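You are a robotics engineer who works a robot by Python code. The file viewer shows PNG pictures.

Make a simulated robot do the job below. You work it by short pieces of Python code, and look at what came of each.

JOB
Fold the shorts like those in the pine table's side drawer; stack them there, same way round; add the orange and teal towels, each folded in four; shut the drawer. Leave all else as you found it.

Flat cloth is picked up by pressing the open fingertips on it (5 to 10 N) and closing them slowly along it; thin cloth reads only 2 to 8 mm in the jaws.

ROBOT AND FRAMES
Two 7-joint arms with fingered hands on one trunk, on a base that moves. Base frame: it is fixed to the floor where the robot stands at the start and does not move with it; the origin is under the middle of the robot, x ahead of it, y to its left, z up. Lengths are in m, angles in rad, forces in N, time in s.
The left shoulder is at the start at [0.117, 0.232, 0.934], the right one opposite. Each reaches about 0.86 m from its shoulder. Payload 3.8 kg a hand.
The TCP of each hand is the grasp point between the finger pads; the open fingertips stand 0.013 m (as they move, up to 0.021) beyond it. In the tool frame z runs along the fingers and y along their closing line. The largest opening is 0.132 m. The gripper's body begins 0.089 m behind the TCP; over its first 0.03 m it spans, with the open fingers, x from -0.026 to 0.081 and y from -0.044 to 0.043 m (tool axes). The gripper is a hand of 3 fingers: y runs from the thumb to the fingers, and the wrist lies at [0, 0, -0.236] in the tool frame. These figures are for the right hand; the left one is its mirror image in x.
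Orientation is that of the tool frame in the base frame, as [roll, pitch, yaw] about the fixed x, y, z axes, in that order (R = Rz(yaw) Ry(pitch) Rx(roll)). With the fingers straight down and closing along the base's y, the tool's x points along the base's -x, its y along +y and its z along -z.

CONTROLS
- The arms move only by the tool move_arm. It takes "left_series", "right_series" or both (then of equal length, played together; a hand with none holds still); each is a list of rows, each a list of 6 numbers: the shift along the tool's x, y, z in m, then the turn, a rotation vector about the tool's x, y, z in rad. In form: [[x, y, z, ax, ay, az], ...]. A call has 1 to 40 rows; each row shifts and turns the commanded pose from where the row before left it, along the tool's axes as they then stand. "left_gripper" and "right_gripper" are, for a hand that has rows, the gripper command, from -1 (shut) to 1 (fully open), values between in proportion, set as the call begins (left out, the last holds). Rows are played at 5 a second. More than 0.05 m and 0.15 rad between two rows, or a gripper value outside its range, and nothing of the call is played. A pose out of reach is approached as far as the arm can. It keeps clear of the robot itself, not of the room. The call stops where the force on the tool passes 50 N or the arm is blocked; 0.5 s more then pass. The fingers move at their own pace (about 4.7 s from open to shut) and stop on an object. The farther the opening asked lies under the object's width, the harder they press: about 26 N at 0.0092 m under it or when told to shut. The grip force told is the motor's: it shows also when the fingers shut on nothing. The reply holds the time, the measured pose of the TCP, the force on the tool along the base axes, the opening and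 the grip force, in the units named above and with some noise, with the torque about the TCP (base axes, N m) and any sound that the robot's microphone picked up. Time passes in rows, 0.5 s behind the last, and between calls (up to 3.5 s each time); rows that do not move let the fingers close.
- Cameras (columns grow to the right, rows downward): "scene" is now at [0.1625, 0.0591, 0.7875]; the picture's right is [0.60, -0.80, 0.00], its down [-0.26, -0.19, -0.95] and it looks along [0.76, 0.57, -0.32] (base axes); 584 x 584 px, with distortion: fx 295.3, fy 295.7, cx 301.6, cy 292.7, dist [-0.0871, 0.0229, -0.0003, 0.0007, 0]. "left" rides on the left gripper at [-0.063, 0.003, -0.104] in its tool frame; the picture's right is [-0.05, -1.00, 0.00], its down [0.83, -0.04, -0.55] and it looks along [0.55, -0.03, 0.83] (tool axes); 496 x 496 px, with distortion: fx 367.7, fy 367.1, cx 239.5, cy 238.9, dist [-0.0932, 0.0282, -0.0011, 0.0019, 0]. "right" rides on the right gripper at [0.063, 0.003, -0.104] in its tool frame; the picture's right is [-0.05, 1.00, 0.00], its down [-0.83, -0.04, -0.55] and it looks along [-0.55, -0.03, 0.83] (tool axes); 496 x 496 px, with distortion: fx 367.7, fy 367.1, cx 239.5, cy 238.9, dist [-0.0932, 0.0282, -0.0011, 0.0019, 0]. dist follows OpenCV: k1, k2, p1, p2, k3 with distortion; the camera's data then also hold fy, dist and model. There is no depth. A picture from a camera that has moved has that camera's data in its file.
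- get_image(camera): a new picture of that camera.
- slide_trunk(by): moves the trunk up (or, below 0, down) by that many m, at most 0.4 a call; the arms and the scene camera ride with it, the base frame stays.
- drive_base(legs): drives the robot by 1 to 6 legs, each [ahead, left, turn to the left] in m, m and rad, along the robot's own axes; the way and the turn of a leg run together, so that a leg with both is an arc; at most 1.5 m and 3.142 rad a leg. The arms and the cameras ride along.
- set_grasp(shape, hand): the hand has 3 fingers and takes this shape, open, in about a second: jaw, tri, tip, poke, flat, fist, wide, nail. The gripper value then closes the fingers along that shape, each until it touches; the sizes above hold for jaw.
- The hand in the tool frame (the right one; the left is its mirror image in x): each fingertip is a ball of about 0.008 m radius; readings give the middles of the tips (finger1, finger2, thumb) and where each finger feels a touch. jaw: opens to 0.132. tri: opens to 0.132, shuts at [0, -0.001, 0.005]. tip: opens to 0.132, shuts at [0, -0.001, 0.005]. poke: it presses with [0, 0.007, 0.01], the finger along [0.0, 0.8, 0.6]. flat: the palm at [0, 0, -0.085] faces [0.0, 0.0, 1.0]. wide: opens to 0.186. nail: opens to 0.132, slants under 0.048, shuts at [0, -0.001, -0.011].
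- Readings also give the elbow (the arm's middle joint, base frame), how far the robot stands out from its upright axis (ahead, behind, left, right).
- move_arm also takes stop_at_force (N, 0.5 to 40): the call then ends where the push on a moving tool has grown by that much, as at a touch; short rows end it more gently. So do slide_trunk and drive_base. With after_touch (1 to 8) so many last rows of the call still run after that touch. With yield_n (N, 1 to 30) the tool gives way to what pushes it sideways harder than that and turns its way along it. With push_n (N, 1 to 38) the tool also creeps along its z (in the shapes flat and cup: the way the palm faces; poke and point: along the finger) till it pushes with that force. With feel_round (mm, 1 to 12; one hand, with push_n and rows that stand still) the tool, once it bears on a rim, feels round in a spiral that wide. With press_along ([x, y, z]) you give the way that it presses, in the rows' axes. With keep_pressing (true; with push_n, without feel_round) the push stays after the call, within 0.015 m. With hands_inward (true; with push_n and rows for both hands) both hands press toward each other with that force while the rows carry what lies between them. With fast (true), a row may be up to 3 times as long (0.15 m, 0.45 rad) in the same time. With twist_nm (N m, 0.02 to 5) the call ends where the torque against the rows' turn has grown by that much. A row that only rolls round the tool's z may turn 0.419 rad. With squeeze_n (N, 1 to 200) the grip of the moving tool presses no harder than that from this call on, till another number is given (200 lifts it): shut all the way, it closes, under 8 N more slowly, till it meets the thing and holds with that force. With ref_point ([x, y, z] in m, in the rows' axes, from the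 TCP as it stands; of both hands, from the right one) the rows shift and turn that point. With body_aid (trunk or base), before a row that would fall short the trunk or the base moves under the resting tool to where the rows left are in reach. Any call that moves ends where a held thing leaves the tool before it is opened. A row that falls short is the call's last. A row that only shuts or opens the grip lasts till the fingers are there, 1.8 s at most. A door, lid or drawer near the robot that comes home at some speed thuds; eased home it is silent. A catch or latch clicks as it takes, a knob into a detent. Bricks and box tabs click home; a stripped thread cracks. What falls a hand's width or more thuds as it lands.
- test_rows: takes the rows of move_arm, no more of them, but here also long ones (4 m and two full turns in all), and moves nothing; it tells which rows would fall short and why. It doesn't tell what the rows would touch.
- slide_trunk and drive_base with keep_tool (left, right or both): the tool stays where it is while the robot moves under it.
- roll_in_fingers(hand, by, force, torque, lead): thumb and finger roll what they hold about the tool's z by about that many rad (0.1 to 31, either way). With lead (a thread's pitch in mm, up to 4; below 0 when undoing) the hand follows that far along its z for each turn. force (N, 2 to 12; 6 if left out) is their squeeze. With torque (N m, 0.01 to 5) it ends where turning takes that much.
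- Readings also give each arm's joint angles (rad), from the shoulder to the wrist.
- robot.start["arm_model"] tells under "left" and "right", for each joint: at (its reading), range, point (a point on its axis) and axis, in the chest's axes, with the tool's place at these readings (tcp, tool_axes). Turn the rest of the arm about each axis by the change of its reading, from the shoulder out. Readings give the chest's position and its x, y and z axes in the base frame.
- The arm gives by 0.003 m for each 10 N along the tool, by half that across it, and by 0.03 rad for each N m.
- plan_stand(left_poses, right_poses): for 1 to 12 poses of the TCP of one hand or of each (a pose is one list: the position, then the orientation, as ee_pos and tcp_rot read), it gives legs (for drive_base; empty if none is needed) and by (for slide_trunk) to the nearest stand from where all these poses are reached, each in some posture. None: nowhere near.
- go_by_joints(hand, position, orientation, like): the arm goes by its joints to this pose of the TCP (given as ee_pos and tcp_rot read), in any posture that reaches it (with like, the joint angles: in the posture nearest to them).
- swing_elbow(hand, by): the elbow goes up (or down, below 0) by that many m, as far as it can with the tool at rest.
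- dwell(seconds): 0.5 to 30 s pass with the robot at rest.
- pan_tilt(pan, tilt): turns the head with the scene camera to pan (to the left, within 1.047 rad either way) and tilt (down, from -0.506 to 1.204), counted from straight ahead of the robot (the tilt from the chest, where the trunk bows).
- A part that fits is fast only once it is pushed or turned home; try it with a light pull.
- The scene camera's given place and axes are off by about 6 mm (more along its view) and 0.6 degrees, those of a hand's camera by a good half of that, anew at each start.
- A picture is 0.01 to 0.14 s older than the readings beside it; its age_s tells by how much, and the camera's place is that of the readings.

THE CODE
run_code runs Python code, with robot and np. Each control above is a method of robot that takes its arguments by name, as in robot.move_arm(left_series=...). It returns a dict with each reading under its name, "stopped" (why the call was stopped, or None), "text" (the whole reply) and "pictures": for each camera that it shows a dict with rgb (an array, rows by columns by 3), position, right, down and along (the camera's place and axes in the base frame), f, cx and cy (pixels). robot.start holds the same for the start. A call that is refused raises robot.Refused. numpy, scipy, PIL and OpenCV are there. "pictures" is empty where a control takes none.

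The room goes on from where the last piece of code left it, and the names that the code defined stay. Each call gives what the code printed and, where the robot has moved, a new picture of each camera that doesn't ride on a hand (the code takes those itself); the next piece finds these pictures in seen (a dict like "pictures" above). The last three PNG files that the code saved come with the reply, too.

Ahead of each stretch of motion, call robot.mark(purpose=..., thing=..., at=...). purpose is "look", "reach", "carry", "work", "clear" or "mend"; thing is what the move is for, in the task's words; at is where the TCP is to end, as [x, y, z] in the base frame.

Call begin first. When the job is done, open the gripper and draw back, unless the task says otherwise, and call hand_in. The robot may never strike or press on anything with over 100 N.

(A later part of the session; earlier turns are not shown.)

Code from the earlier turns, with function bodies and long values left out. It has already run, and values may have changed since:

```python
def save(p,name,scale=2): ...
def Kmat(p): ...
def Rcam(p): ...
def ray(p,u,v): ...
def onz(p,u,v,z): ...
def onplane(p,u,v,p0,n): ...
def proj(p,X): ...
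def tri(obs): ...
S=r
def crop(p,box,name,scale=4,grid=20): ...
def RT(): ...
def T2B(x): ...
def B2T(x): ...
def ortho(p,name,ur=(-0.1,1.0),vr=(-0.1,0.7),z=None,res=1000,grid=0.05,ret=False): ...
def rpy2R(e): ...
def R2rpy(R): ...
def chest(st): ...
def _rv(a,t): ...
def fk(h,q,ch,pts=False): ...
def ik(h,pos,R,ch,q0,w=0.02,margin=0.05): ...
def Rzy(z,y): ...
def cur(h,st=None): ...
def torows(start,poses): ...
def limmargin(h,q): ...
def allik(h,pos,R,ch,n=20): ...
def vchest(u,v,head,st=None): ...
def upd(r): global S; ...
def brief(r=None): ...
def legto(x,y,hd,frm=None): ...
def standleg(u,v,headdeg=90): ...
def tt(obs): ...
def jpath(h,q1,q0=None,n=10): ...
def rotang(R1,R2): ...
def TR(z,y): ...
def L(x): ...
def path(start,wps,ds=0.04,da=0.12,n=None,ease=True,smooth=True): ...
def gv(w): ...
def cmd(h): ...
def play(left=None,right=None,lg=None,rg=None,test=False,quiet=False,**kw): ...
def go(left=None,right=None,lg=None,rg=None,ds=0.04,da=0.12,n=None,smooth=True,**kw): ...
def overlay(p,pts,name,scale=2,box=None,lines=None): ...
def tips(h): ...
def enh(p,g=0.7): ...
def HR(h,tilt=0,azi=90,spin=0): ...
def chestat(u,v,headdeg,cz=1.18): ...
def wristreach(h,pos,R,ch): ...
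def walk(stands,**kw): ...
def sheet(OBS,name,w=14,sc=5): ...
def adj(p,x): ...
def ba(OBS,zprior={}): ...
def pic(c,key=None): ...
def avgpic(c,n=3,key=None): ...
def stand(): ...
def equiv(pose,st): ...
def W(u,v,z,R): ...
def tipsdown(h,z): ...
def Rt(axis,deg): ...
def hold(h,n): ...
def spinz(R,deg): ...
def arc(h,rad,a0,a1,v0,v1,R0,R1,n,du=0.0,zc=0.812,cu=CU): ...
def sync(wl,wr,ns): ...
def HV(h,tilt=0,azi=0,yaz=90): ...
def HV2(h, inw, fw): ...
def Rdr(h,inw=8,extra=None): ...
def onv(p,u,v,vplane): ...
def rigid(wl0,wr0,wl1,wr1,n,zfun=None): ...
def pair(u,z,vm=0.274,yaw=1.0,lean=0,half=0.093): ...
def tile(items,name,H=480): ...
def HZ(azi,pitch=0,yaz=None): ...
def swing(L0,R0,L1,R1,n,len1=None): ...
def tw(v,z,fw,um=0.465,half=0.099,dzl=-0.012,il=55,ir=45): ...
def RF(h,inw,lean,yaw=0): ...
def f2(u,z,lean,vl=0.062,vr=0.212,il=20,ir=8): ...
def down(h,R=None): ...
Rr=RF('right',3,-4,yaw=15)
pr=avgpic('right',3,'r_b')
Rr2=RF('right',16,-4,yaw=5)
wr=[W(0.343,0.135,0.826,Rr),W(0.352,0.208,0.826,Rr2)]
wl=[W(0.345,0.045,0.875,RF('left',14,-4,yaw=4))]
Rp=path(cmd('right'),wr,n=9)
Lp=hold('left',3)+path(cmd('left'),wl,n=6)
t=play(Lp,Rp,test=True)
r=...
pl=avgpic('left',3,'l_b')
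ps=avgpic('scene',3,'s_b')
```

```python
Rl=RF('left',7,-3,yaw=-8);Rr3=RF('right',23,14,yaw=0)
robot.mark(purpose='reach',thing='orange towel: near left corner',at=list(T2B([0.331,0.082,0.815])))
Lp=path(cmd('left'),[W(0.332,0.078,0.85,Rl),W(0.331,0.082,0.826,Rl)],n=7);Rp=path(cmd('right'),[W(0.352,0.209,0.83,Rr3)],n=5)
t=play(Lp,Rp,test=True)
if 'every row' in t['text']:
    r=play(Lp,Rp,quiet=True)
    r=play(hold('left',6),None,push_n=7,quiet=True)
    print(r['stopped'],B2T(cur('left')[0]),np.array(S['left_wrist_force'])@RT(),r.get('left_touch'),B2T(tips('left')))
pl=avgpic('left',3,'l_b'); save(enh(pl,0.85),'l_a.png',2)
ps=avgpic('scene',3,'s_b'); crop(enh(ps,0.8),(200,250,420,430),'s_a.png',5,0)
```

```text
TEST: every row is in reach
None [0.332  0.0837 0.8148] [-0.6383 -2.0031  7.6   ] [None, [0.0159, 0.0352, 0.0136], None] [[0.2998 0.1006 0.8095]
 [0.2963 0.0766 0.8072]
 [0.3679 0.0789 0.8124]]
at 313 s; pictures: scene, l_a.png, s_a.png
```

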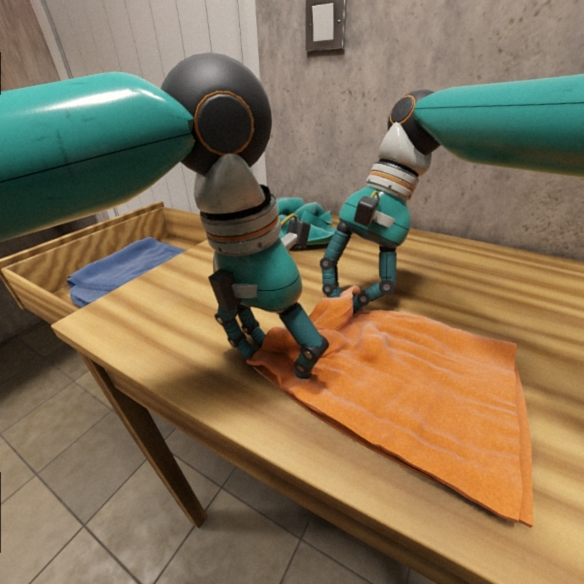

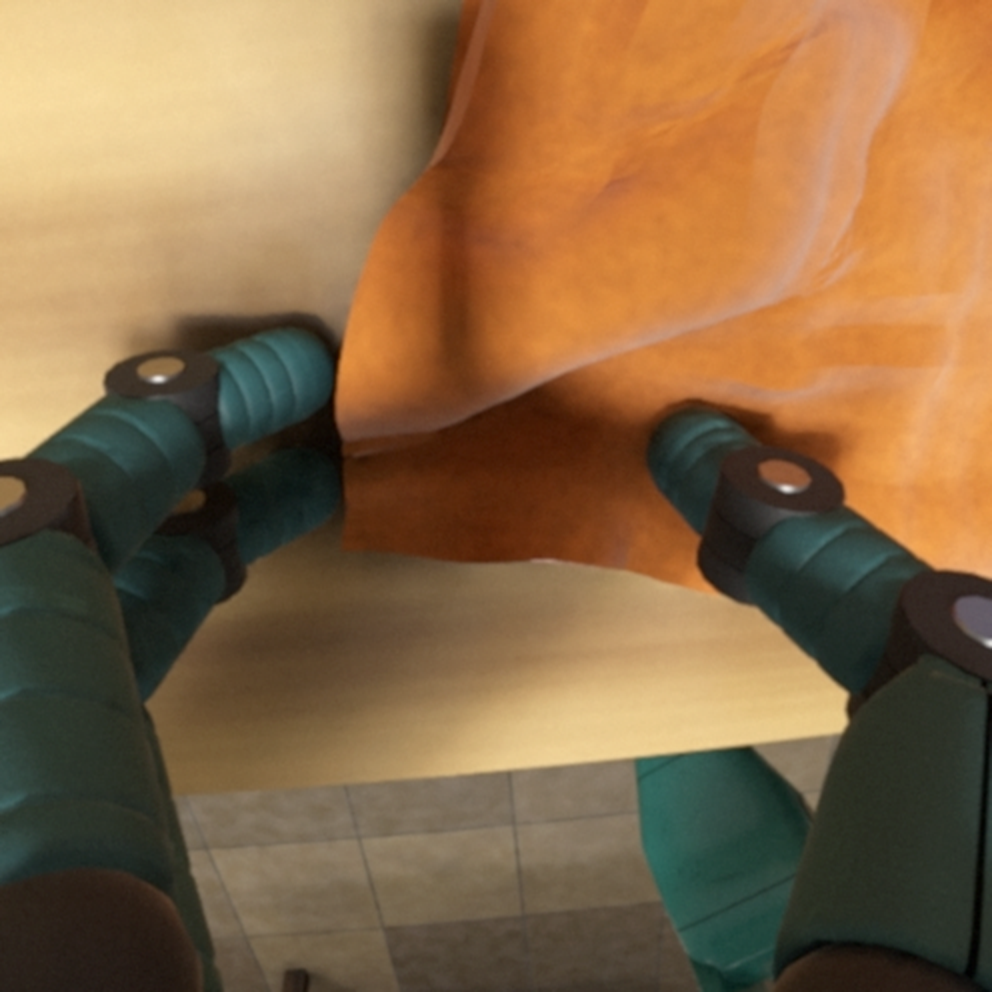

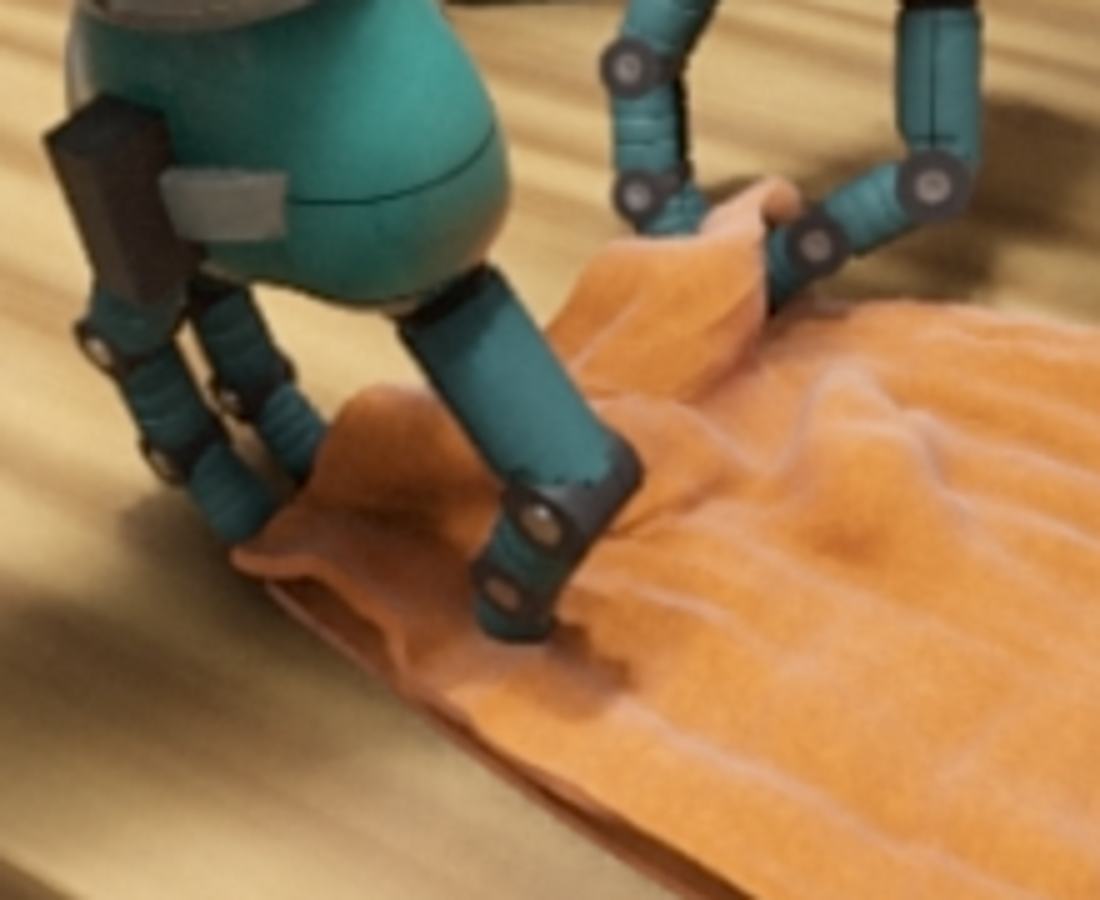

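```python
robot.mark(purpose='work',thing='orange towel: second fold',at=list(T2B([0.40,0.075,0.89])))
r=play(hold('left',12),None,lg=-1,push_n=6,quiet=True)
print(r['stopped'],B2T(cur('left')[0]),np.array(S['left_wrist_force'])@RT(),r.get('left_touch'),S['left_fingertips'],S['left_grip_width'])
pl=avgpic('left',3,'l_b'); save(enh(pl,0.75),'l_a.png',2)
if S['left_grip_width']>0.003:
    wl=[W(0.345,0.078,0.85,RF('left',14,0,yaw=-6)),W(0.385,0.069,0.888,RF('left',18,4,yaw=-4))]
    wr=[W(0.358,0.207,0.853,RF('right',21,10,yaw=0)),W(0.39,0.203,0.89,RF('right',18,6,yaw=-2))]
    Lp=path(cmd('left'),wl,n=7);Rp=path(cmd('right'),wr,n=7)
    t=play(Lp,Rp,test=True)
    if 'every row' in t['text']:
        r=play(Lp,Rp,quiet=True)
        for h in('left','right'): print(h,B2T(cur(h)[0]),np.array(S[h+'_wrist_force'])@RT(),S[h+'_grip_width'])
ps=avgpic('scene',3,'s_b'); save(ps,'s_a.png',2)
pl=avgpic('left',3,'l_b'); save(enh(pl,0.75),'l_b.png',2)
```

```text
None [0.3339 0.0845 0.8137] [ 0.9264 -0.6646  5.8   ] None [[-0.0112, -0.0004, 0.0047], [0.0121, 0.0, 0.004], [-0.0004, -0.0227, 0.0032]] 0.0093
TEST: every row is in reach
left [0.3837 0.0692 0.8841] [-0.3401  0.2332 -0.2   ] 0.0086
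right [0.3902 0.2038 0.8869] [-0.2091 -0.5624  0.5   ] 0.0102
at 320 s; pictures: scene, l_a.png, s_a.png, l_b.png
```

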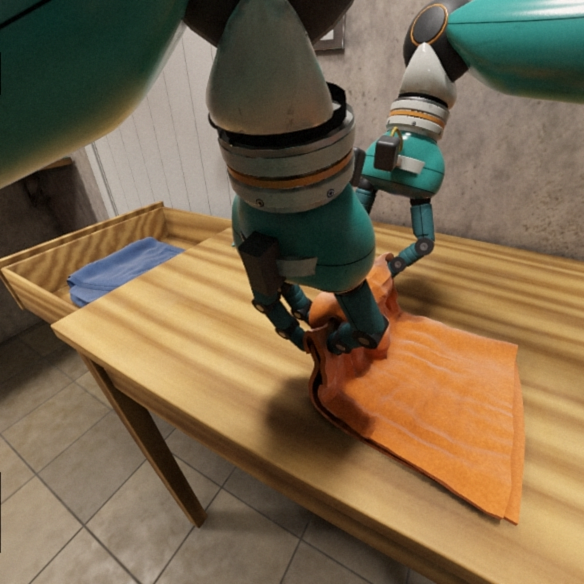

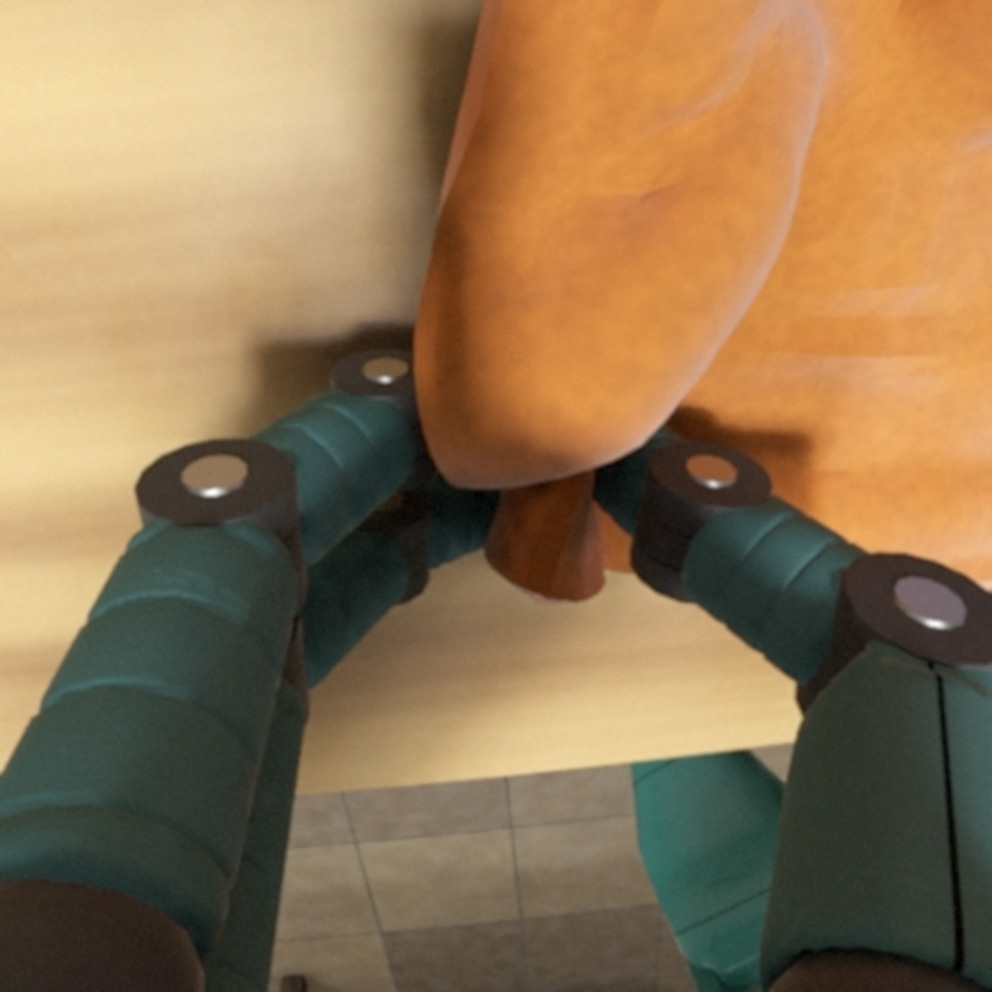

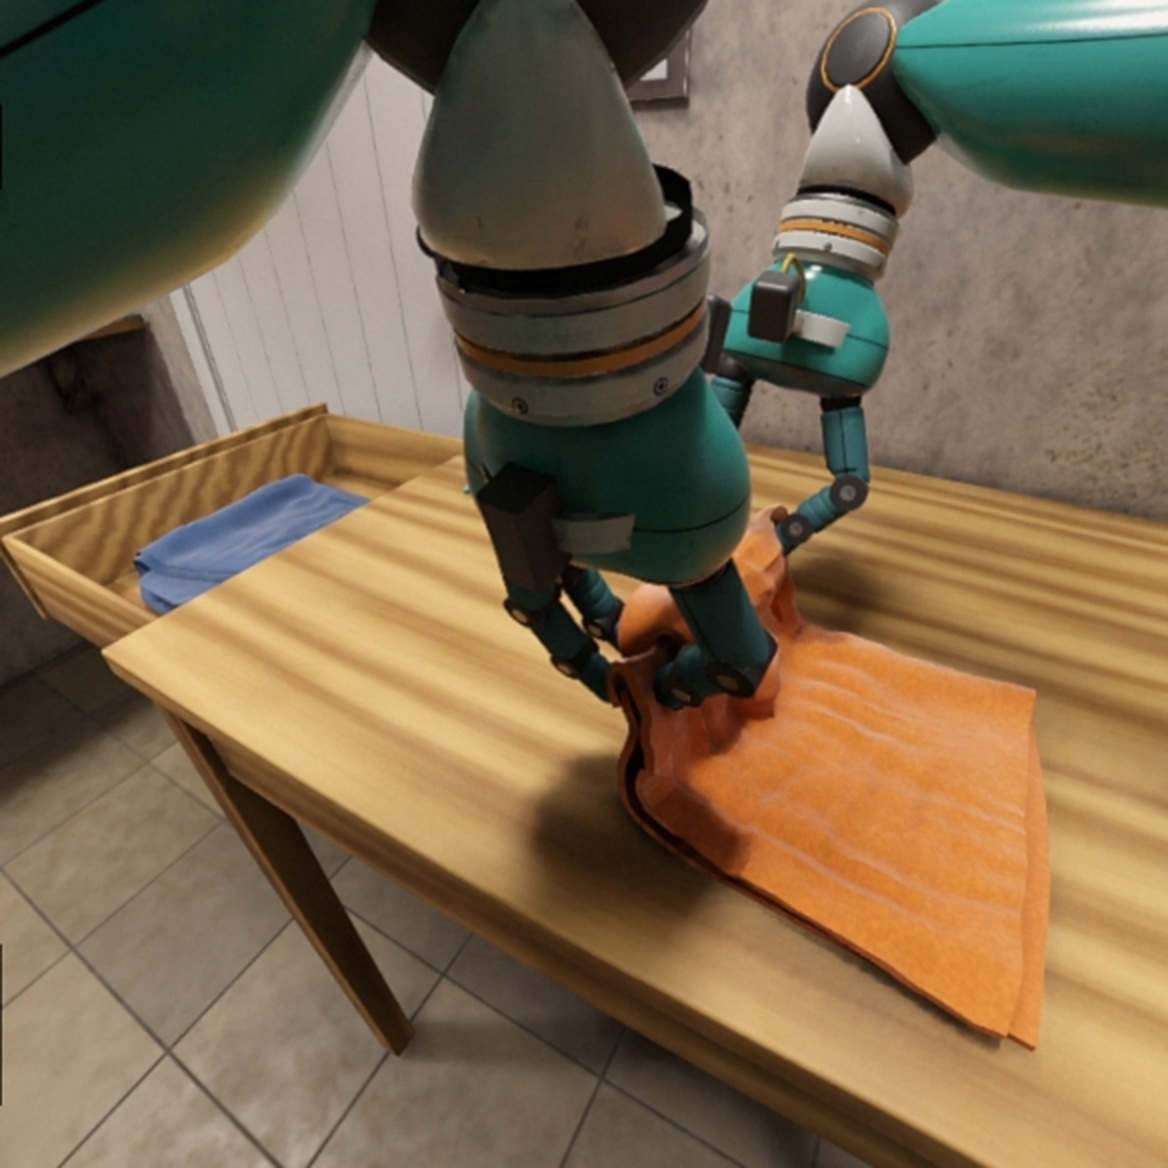

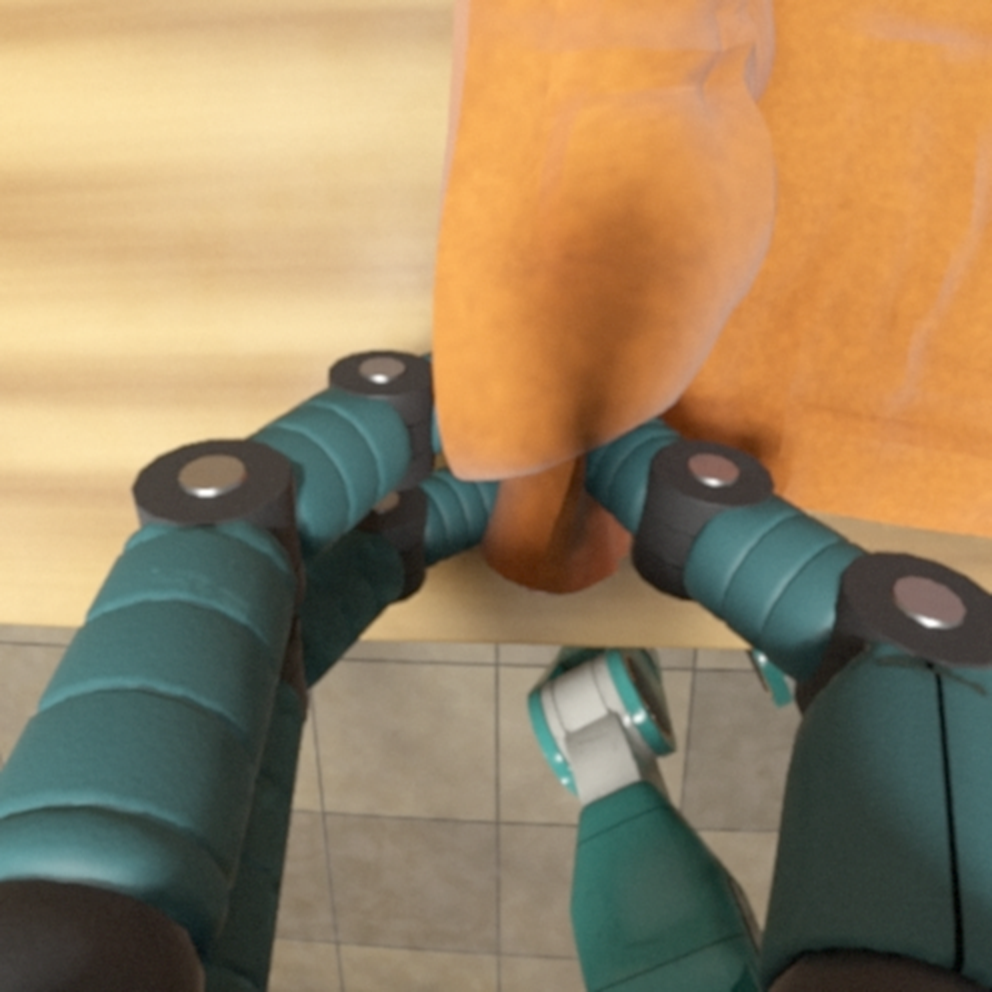

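```python
NR=B2T(onz(ps,1035/2,1048/2,0.801));FR=B2T(onz(ps,1035/2,690/2,0.814));print(NR,FR)
wl=[W(0.435,0.065,0.903,RF('left',16,8,yaw=-2)),W(0.487,0.062,0.893,RF('left',16,16)),W(0.520,0.06,0.862,RF('left',16,22)),W(0.532,0.06,0.843,RF('left',16,25))]
wr=[W(0.437,0.201,0.906,RF('right',20,10)),W(0.489,0.199,0.896,RF('right',20,17)),W(0.522,0.198,0.866,RF('right',20,22)),W(0.534,0.198,0.848,RF('right',20,25))]
Lp=path(cmd('left'),wl,n=12);Rp=path(cmd('right'),wr,n=12)
robot.mark(purpose='work',thing='orange towel: second fold',at=list(wr[-1][0]))
t=play(Lp,Rp,test=True)
if 'every row' in t['text']:
    r=play(Lp,Rp,quiet=True)
    for h in('left','right'): print(h,B2T(cur(h)[0]),np.array(S[h+'_wrist_force'])@RT(),S[h+'_grip_width'])
    ps=avgpic('scene',3,'s_b'); save(ps,'s_a.png',2)
    pl=avgpic('left',3,'l_b'); save(enh(pl,0.8),'l_b.png',2)
    pr=avgpic('right',3,'r_b'); save(enh(pr,0.8),'r_b.png',2)
```

```text
[0.5741 0.0301 0.801 ] [0.5801 0.2302 0.814 ]
TEST: every row is in reach
left [0.5308 0.0608 0.8383] [-0.2595  0.7367  0.2   ] 0.0083
right [0.5335 0.1981 0.8441] [-0.2091 -0.5624  0.5   ] 0.0102
at 323 s; pictures: scene, s_a.png, l_b.png, r_b.png
```

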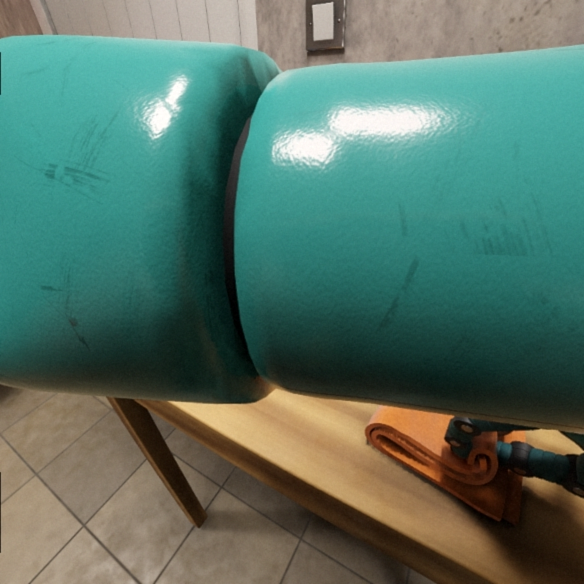

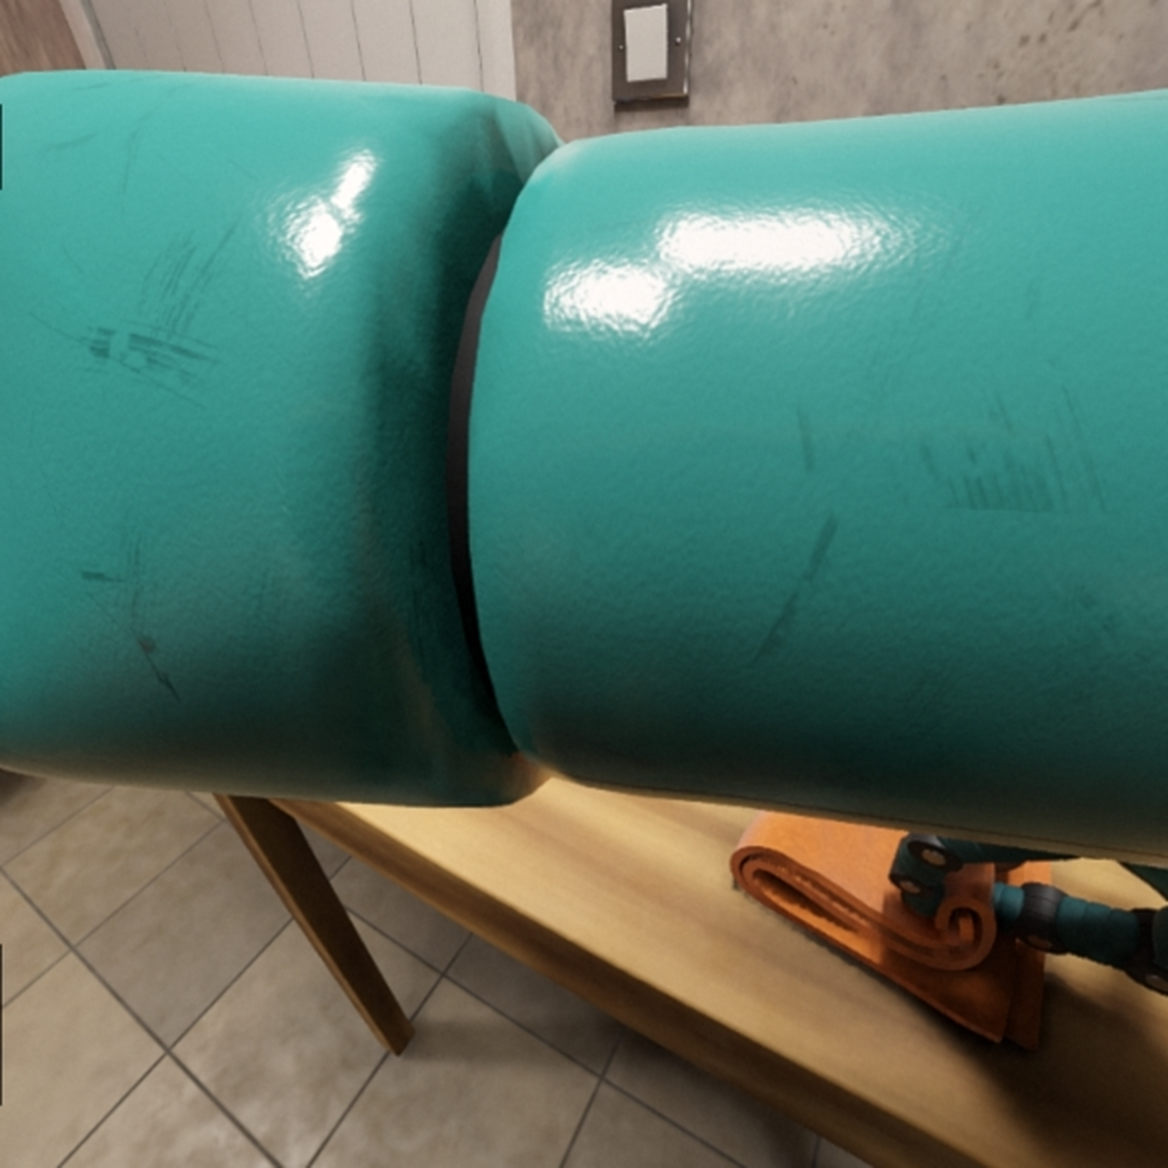

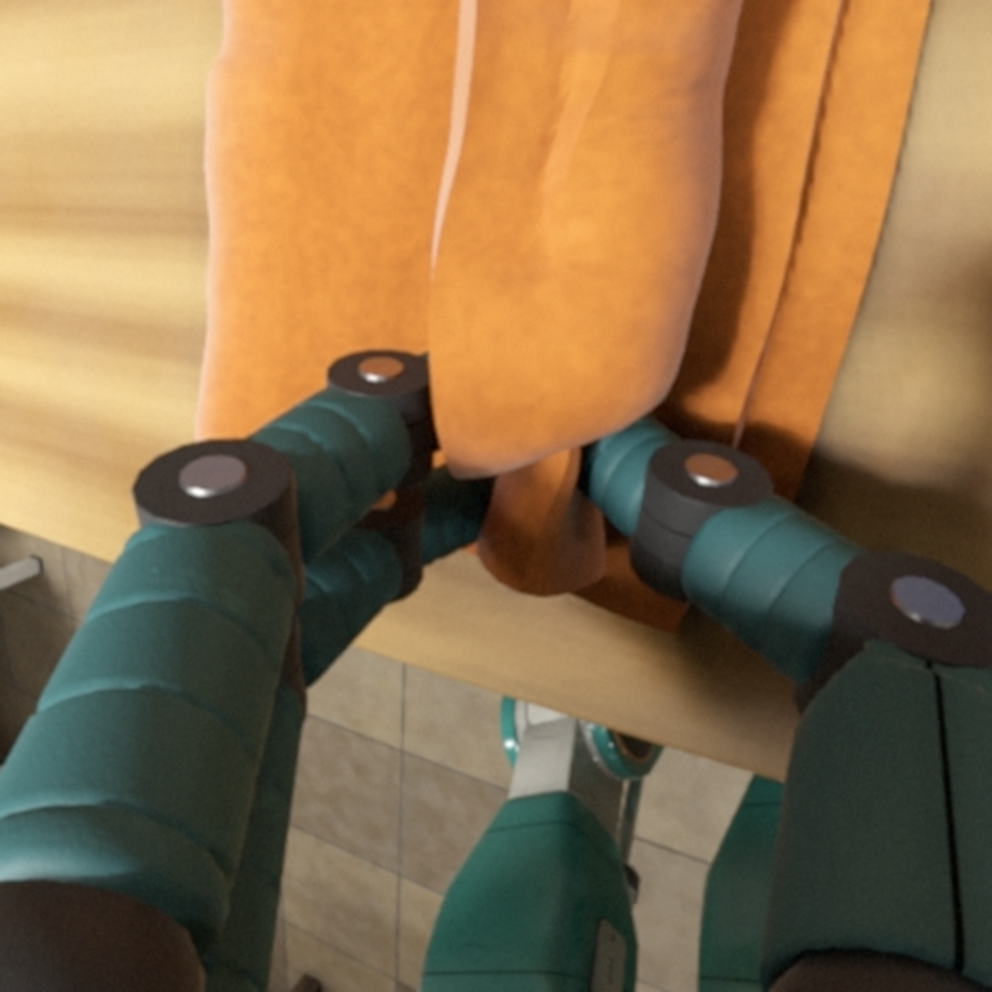

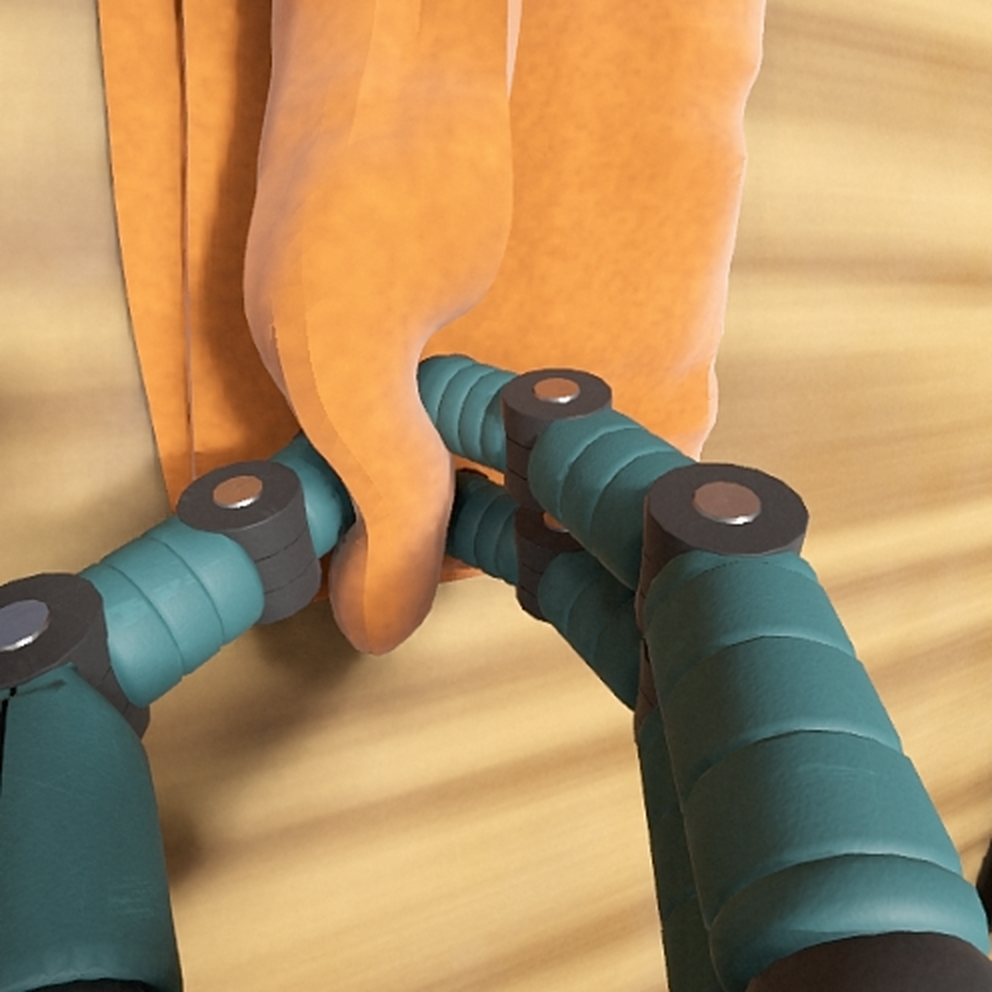

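```python
crop(enh(ps,0.7),(350,400,540,540),'c1.png',6,10)
for nm,px in (('fold',(366,432)),('foldtop',(378,423)),('low',(480,484)),('scrollR',(498,465)),('scrollTop',(485,448)),('NR',(517,524)),('NRt',(501,521))):
    print(nm,B2T(onv(ps,px[0],px[1],0.036)))
print([B2T(onz(pr,x/2,y/2,0.815)) for x,y in[(760,50),(742,160),(716,400)]])
print([B2T(onz(pr,x/2,y/2,0.801)) for x,y in[(103,50),(125,300),(165,500)]])
```

```text
fold [-0.1745  0.0158  0.826 ]
foldtop [-0.1676  0.0132  0.8451]
low [-0.0893 -0.0159  0.8214]
scrollR [-0.0883 -0.0162  0.8529]
scrollTop [-0.1003 -0.0118  0.8656]
NR [-0.054  -0.029   0.7892]
NRt [-0.0624 -0.0259  0.7829]
[array([0.4418, 0.1174, 0.815 ]), array([0.447 , 0.1421, 0.815 ]), array([0.4538, 0.1977, 0.815 ])]
[array([0.5798, 0.1245, 0.801 ]), array([0.5812, 0.1682, 0.801 ]), array([0.579, 0.207, 0.801])]
at 323 s; pictures: c1.png
```

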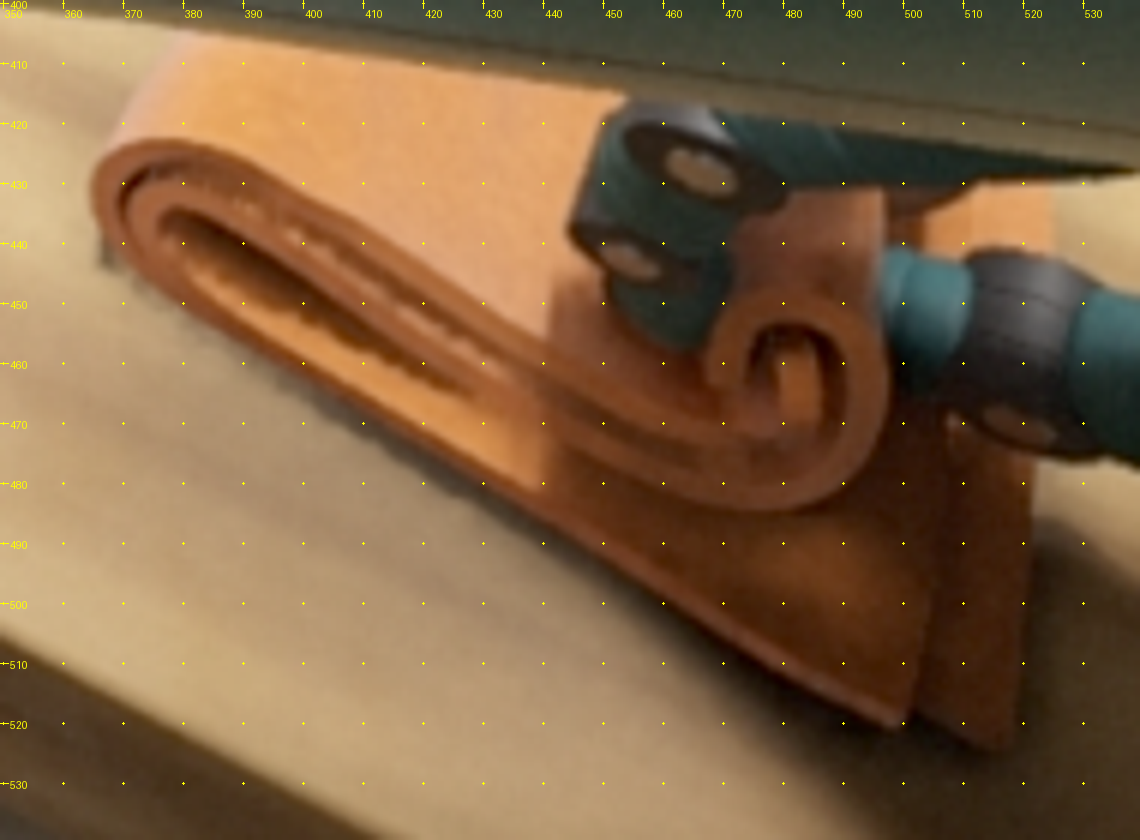

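```python
RL=RF('left',16,25);RR=RF('right',20,25)
robot.mark(purpose='clear',thing='orange towel',at=list(T2B([0.61,0.198,0.85])))
pl0=B2T(cur('left')[0]);pr0=B2T(cur('right')[0])
Lp,Rp=sync([W(0.533,0.061,0.841,RL),W(0.536,0.061,0.842,RL)],[W(0.535,0.198,0.846,RR),W(0.538,0.198,0.847,RR)],[3,3])
r=play(Lp,Rp,lg=gv(0.04),rg=gv(0.04),quiet=True)
for h in('left','right'): print(h,B2T(cur(h)[0]),np.array(S[h+'_wrist_force'])@RT(),S[h+'_grip_width'],B2T(tips(h)))
ps=avgpic('scene',3,'s_b'); crop(enh(ps,0.7),(350,400,560,550),'c1.png',5,0)
pl=avgpic('left',3,'l_b'); save(enh(pl,0.8),'l_b.png',2)
pr=avgpic('right',3,'r_b'); save(enh(pr,0.8),'r_b.png',2)
```

```text
left [0.535  0.0621 0.8359] [-0.6321  0.0217 -0.2   ] 0.0403 [[0.5089 0.075  0.8461]
 [0.5069 0.052  0.8408]
 [0.5599 0.0627 0.8205]]
right [0.5379 0.1985 0.8424] [0.0697 0.1875 0.6   ] 0.041 [[0.512  0.1848 0.8543]
 [0.5086 0.2082 0.847 ]
 [0.5624 0.1968 0.8266]]
at 325 s; pictures: scene, c1.png, l_b.png, r_b.png
```

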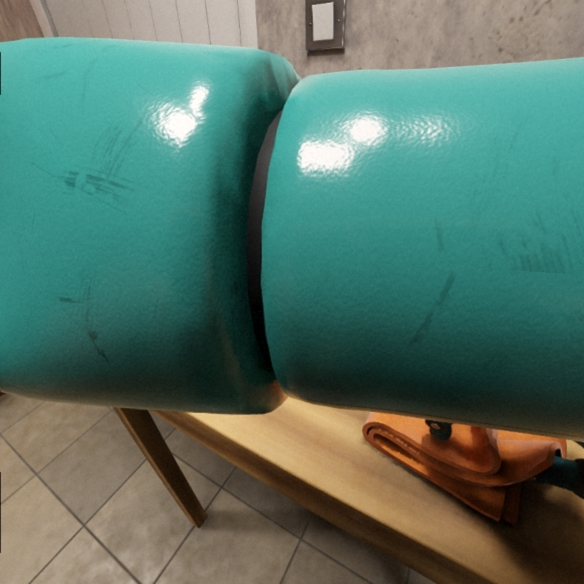

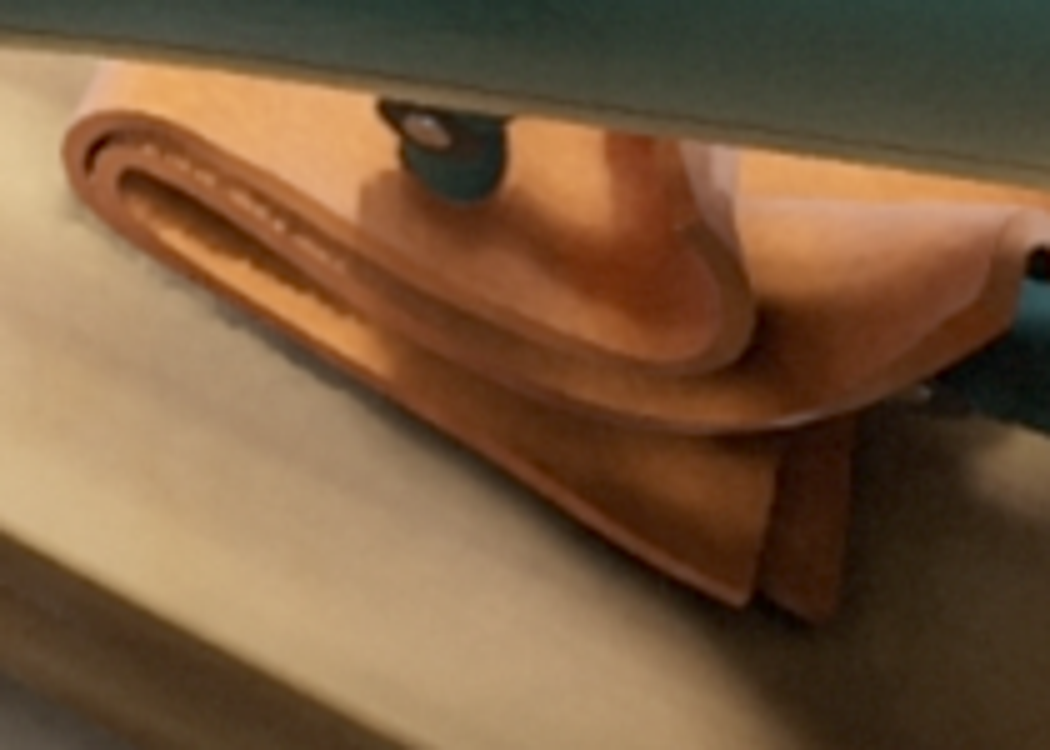

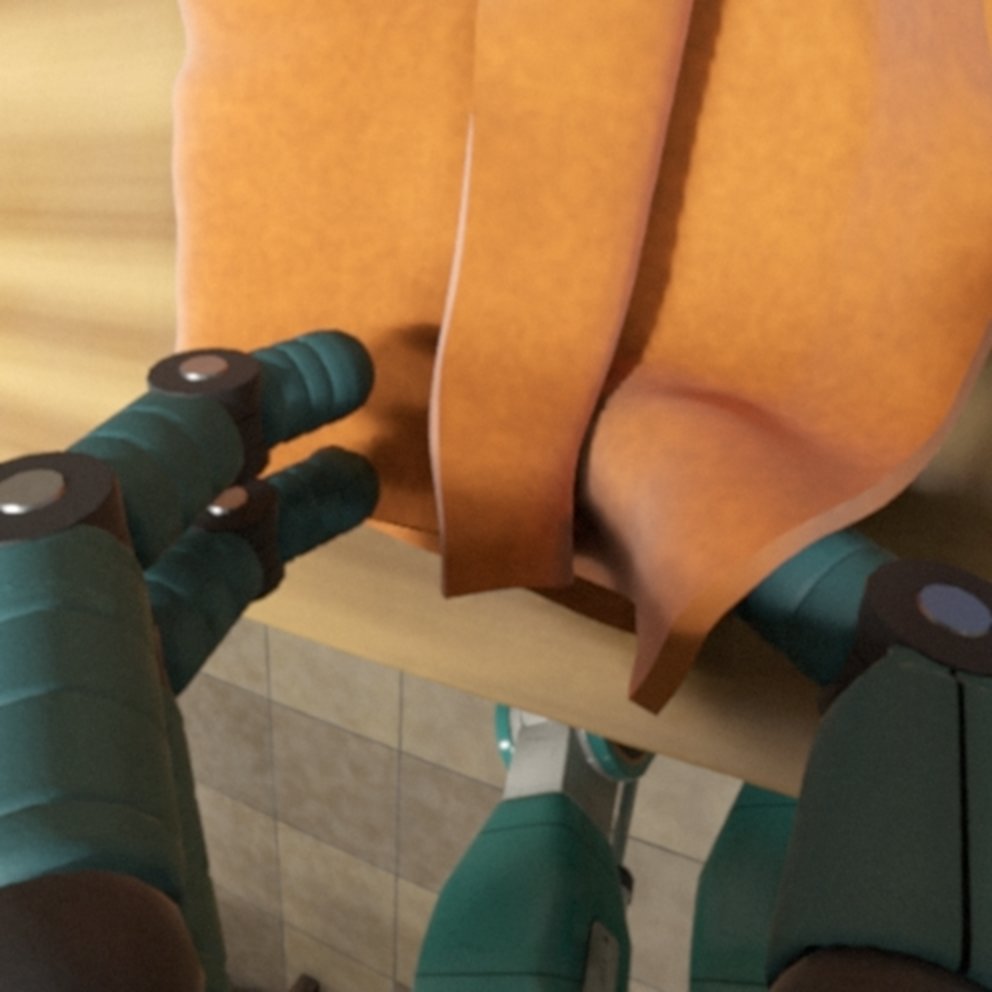

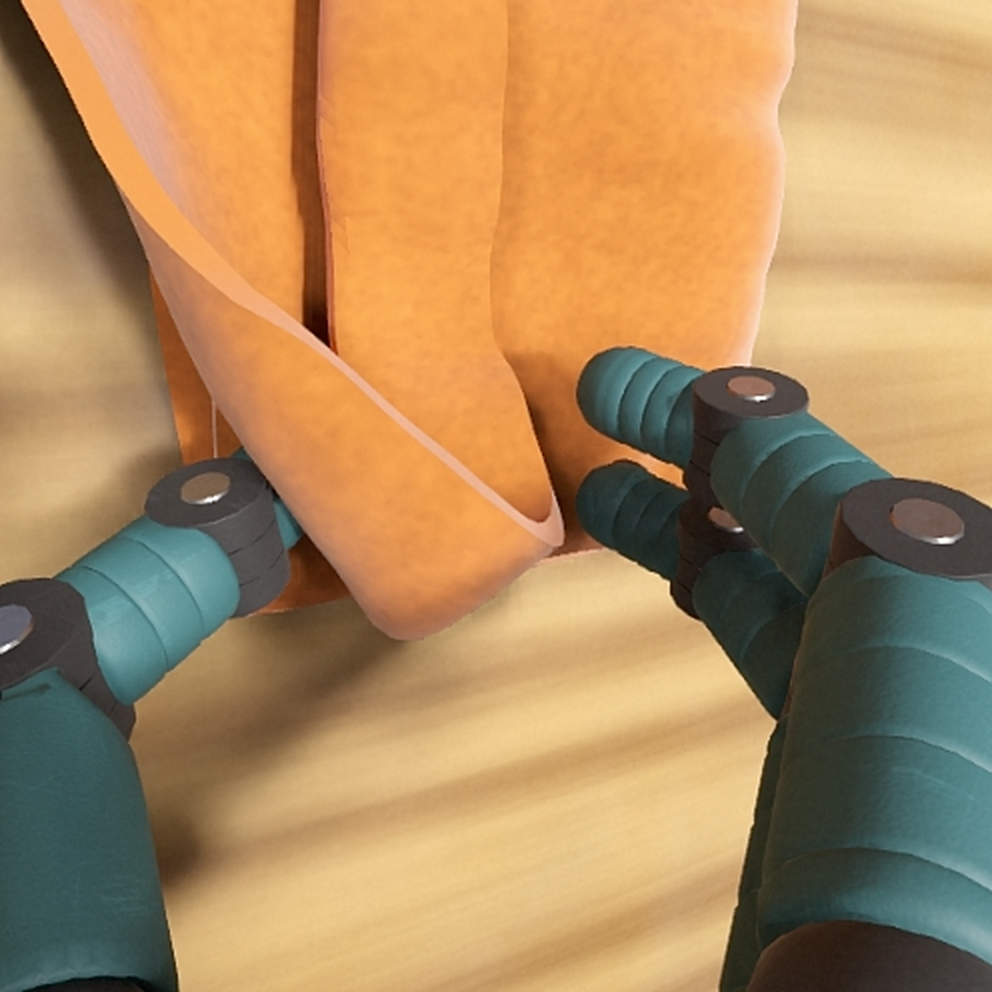

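```python
def pr2(u,z,ln,dz=0.006): return W(u,0.064,z,RF('left',16,ln)),W(u+0.002,0.198,z+dz,RF('right',20,ln))
sq=[pr2(0.555,0.837,16),pr2(0.625,0.837,12),pr2(0.635,0.875,10)]
Lp,Rp=sync([s[0] for s in sq],[s[1] for s in sq],[3,7,3])
robot.mark(purpose='clear',thing='orange towel',at=list(sq[-1][1][0]))
t=play(Lp,Rp,test=True)
if 'every row' in t['text']:
    r=play(Lp,Rp,quiet=True)
    for h in('left','right'): print(h,B2T(cur(h)[0]),np.array(S[h+'_wrist_force'])@RT())
ps=avgpic('scene',3,'s_b'); save(ps,'s_a.png',2)
pl=avgpic('left',3,'l_b'); save(enh(pl,0.8),'l_b.png',2)
pr=avgpic('right',3,'r_b'); save(enh(pr,0.8),'r_b.png',2)
```

```text
TEST: every row is in reach
left [0.6338 0.0653 0.869 ] [-0.4446 -0.048  -0.2   ]
right [0.6369 0.1989 0.8766] [-0.5035  0.0806  0.5   ]
at 329 s; pictures: scene, s_a.png, l_b.png, r_b.png
```

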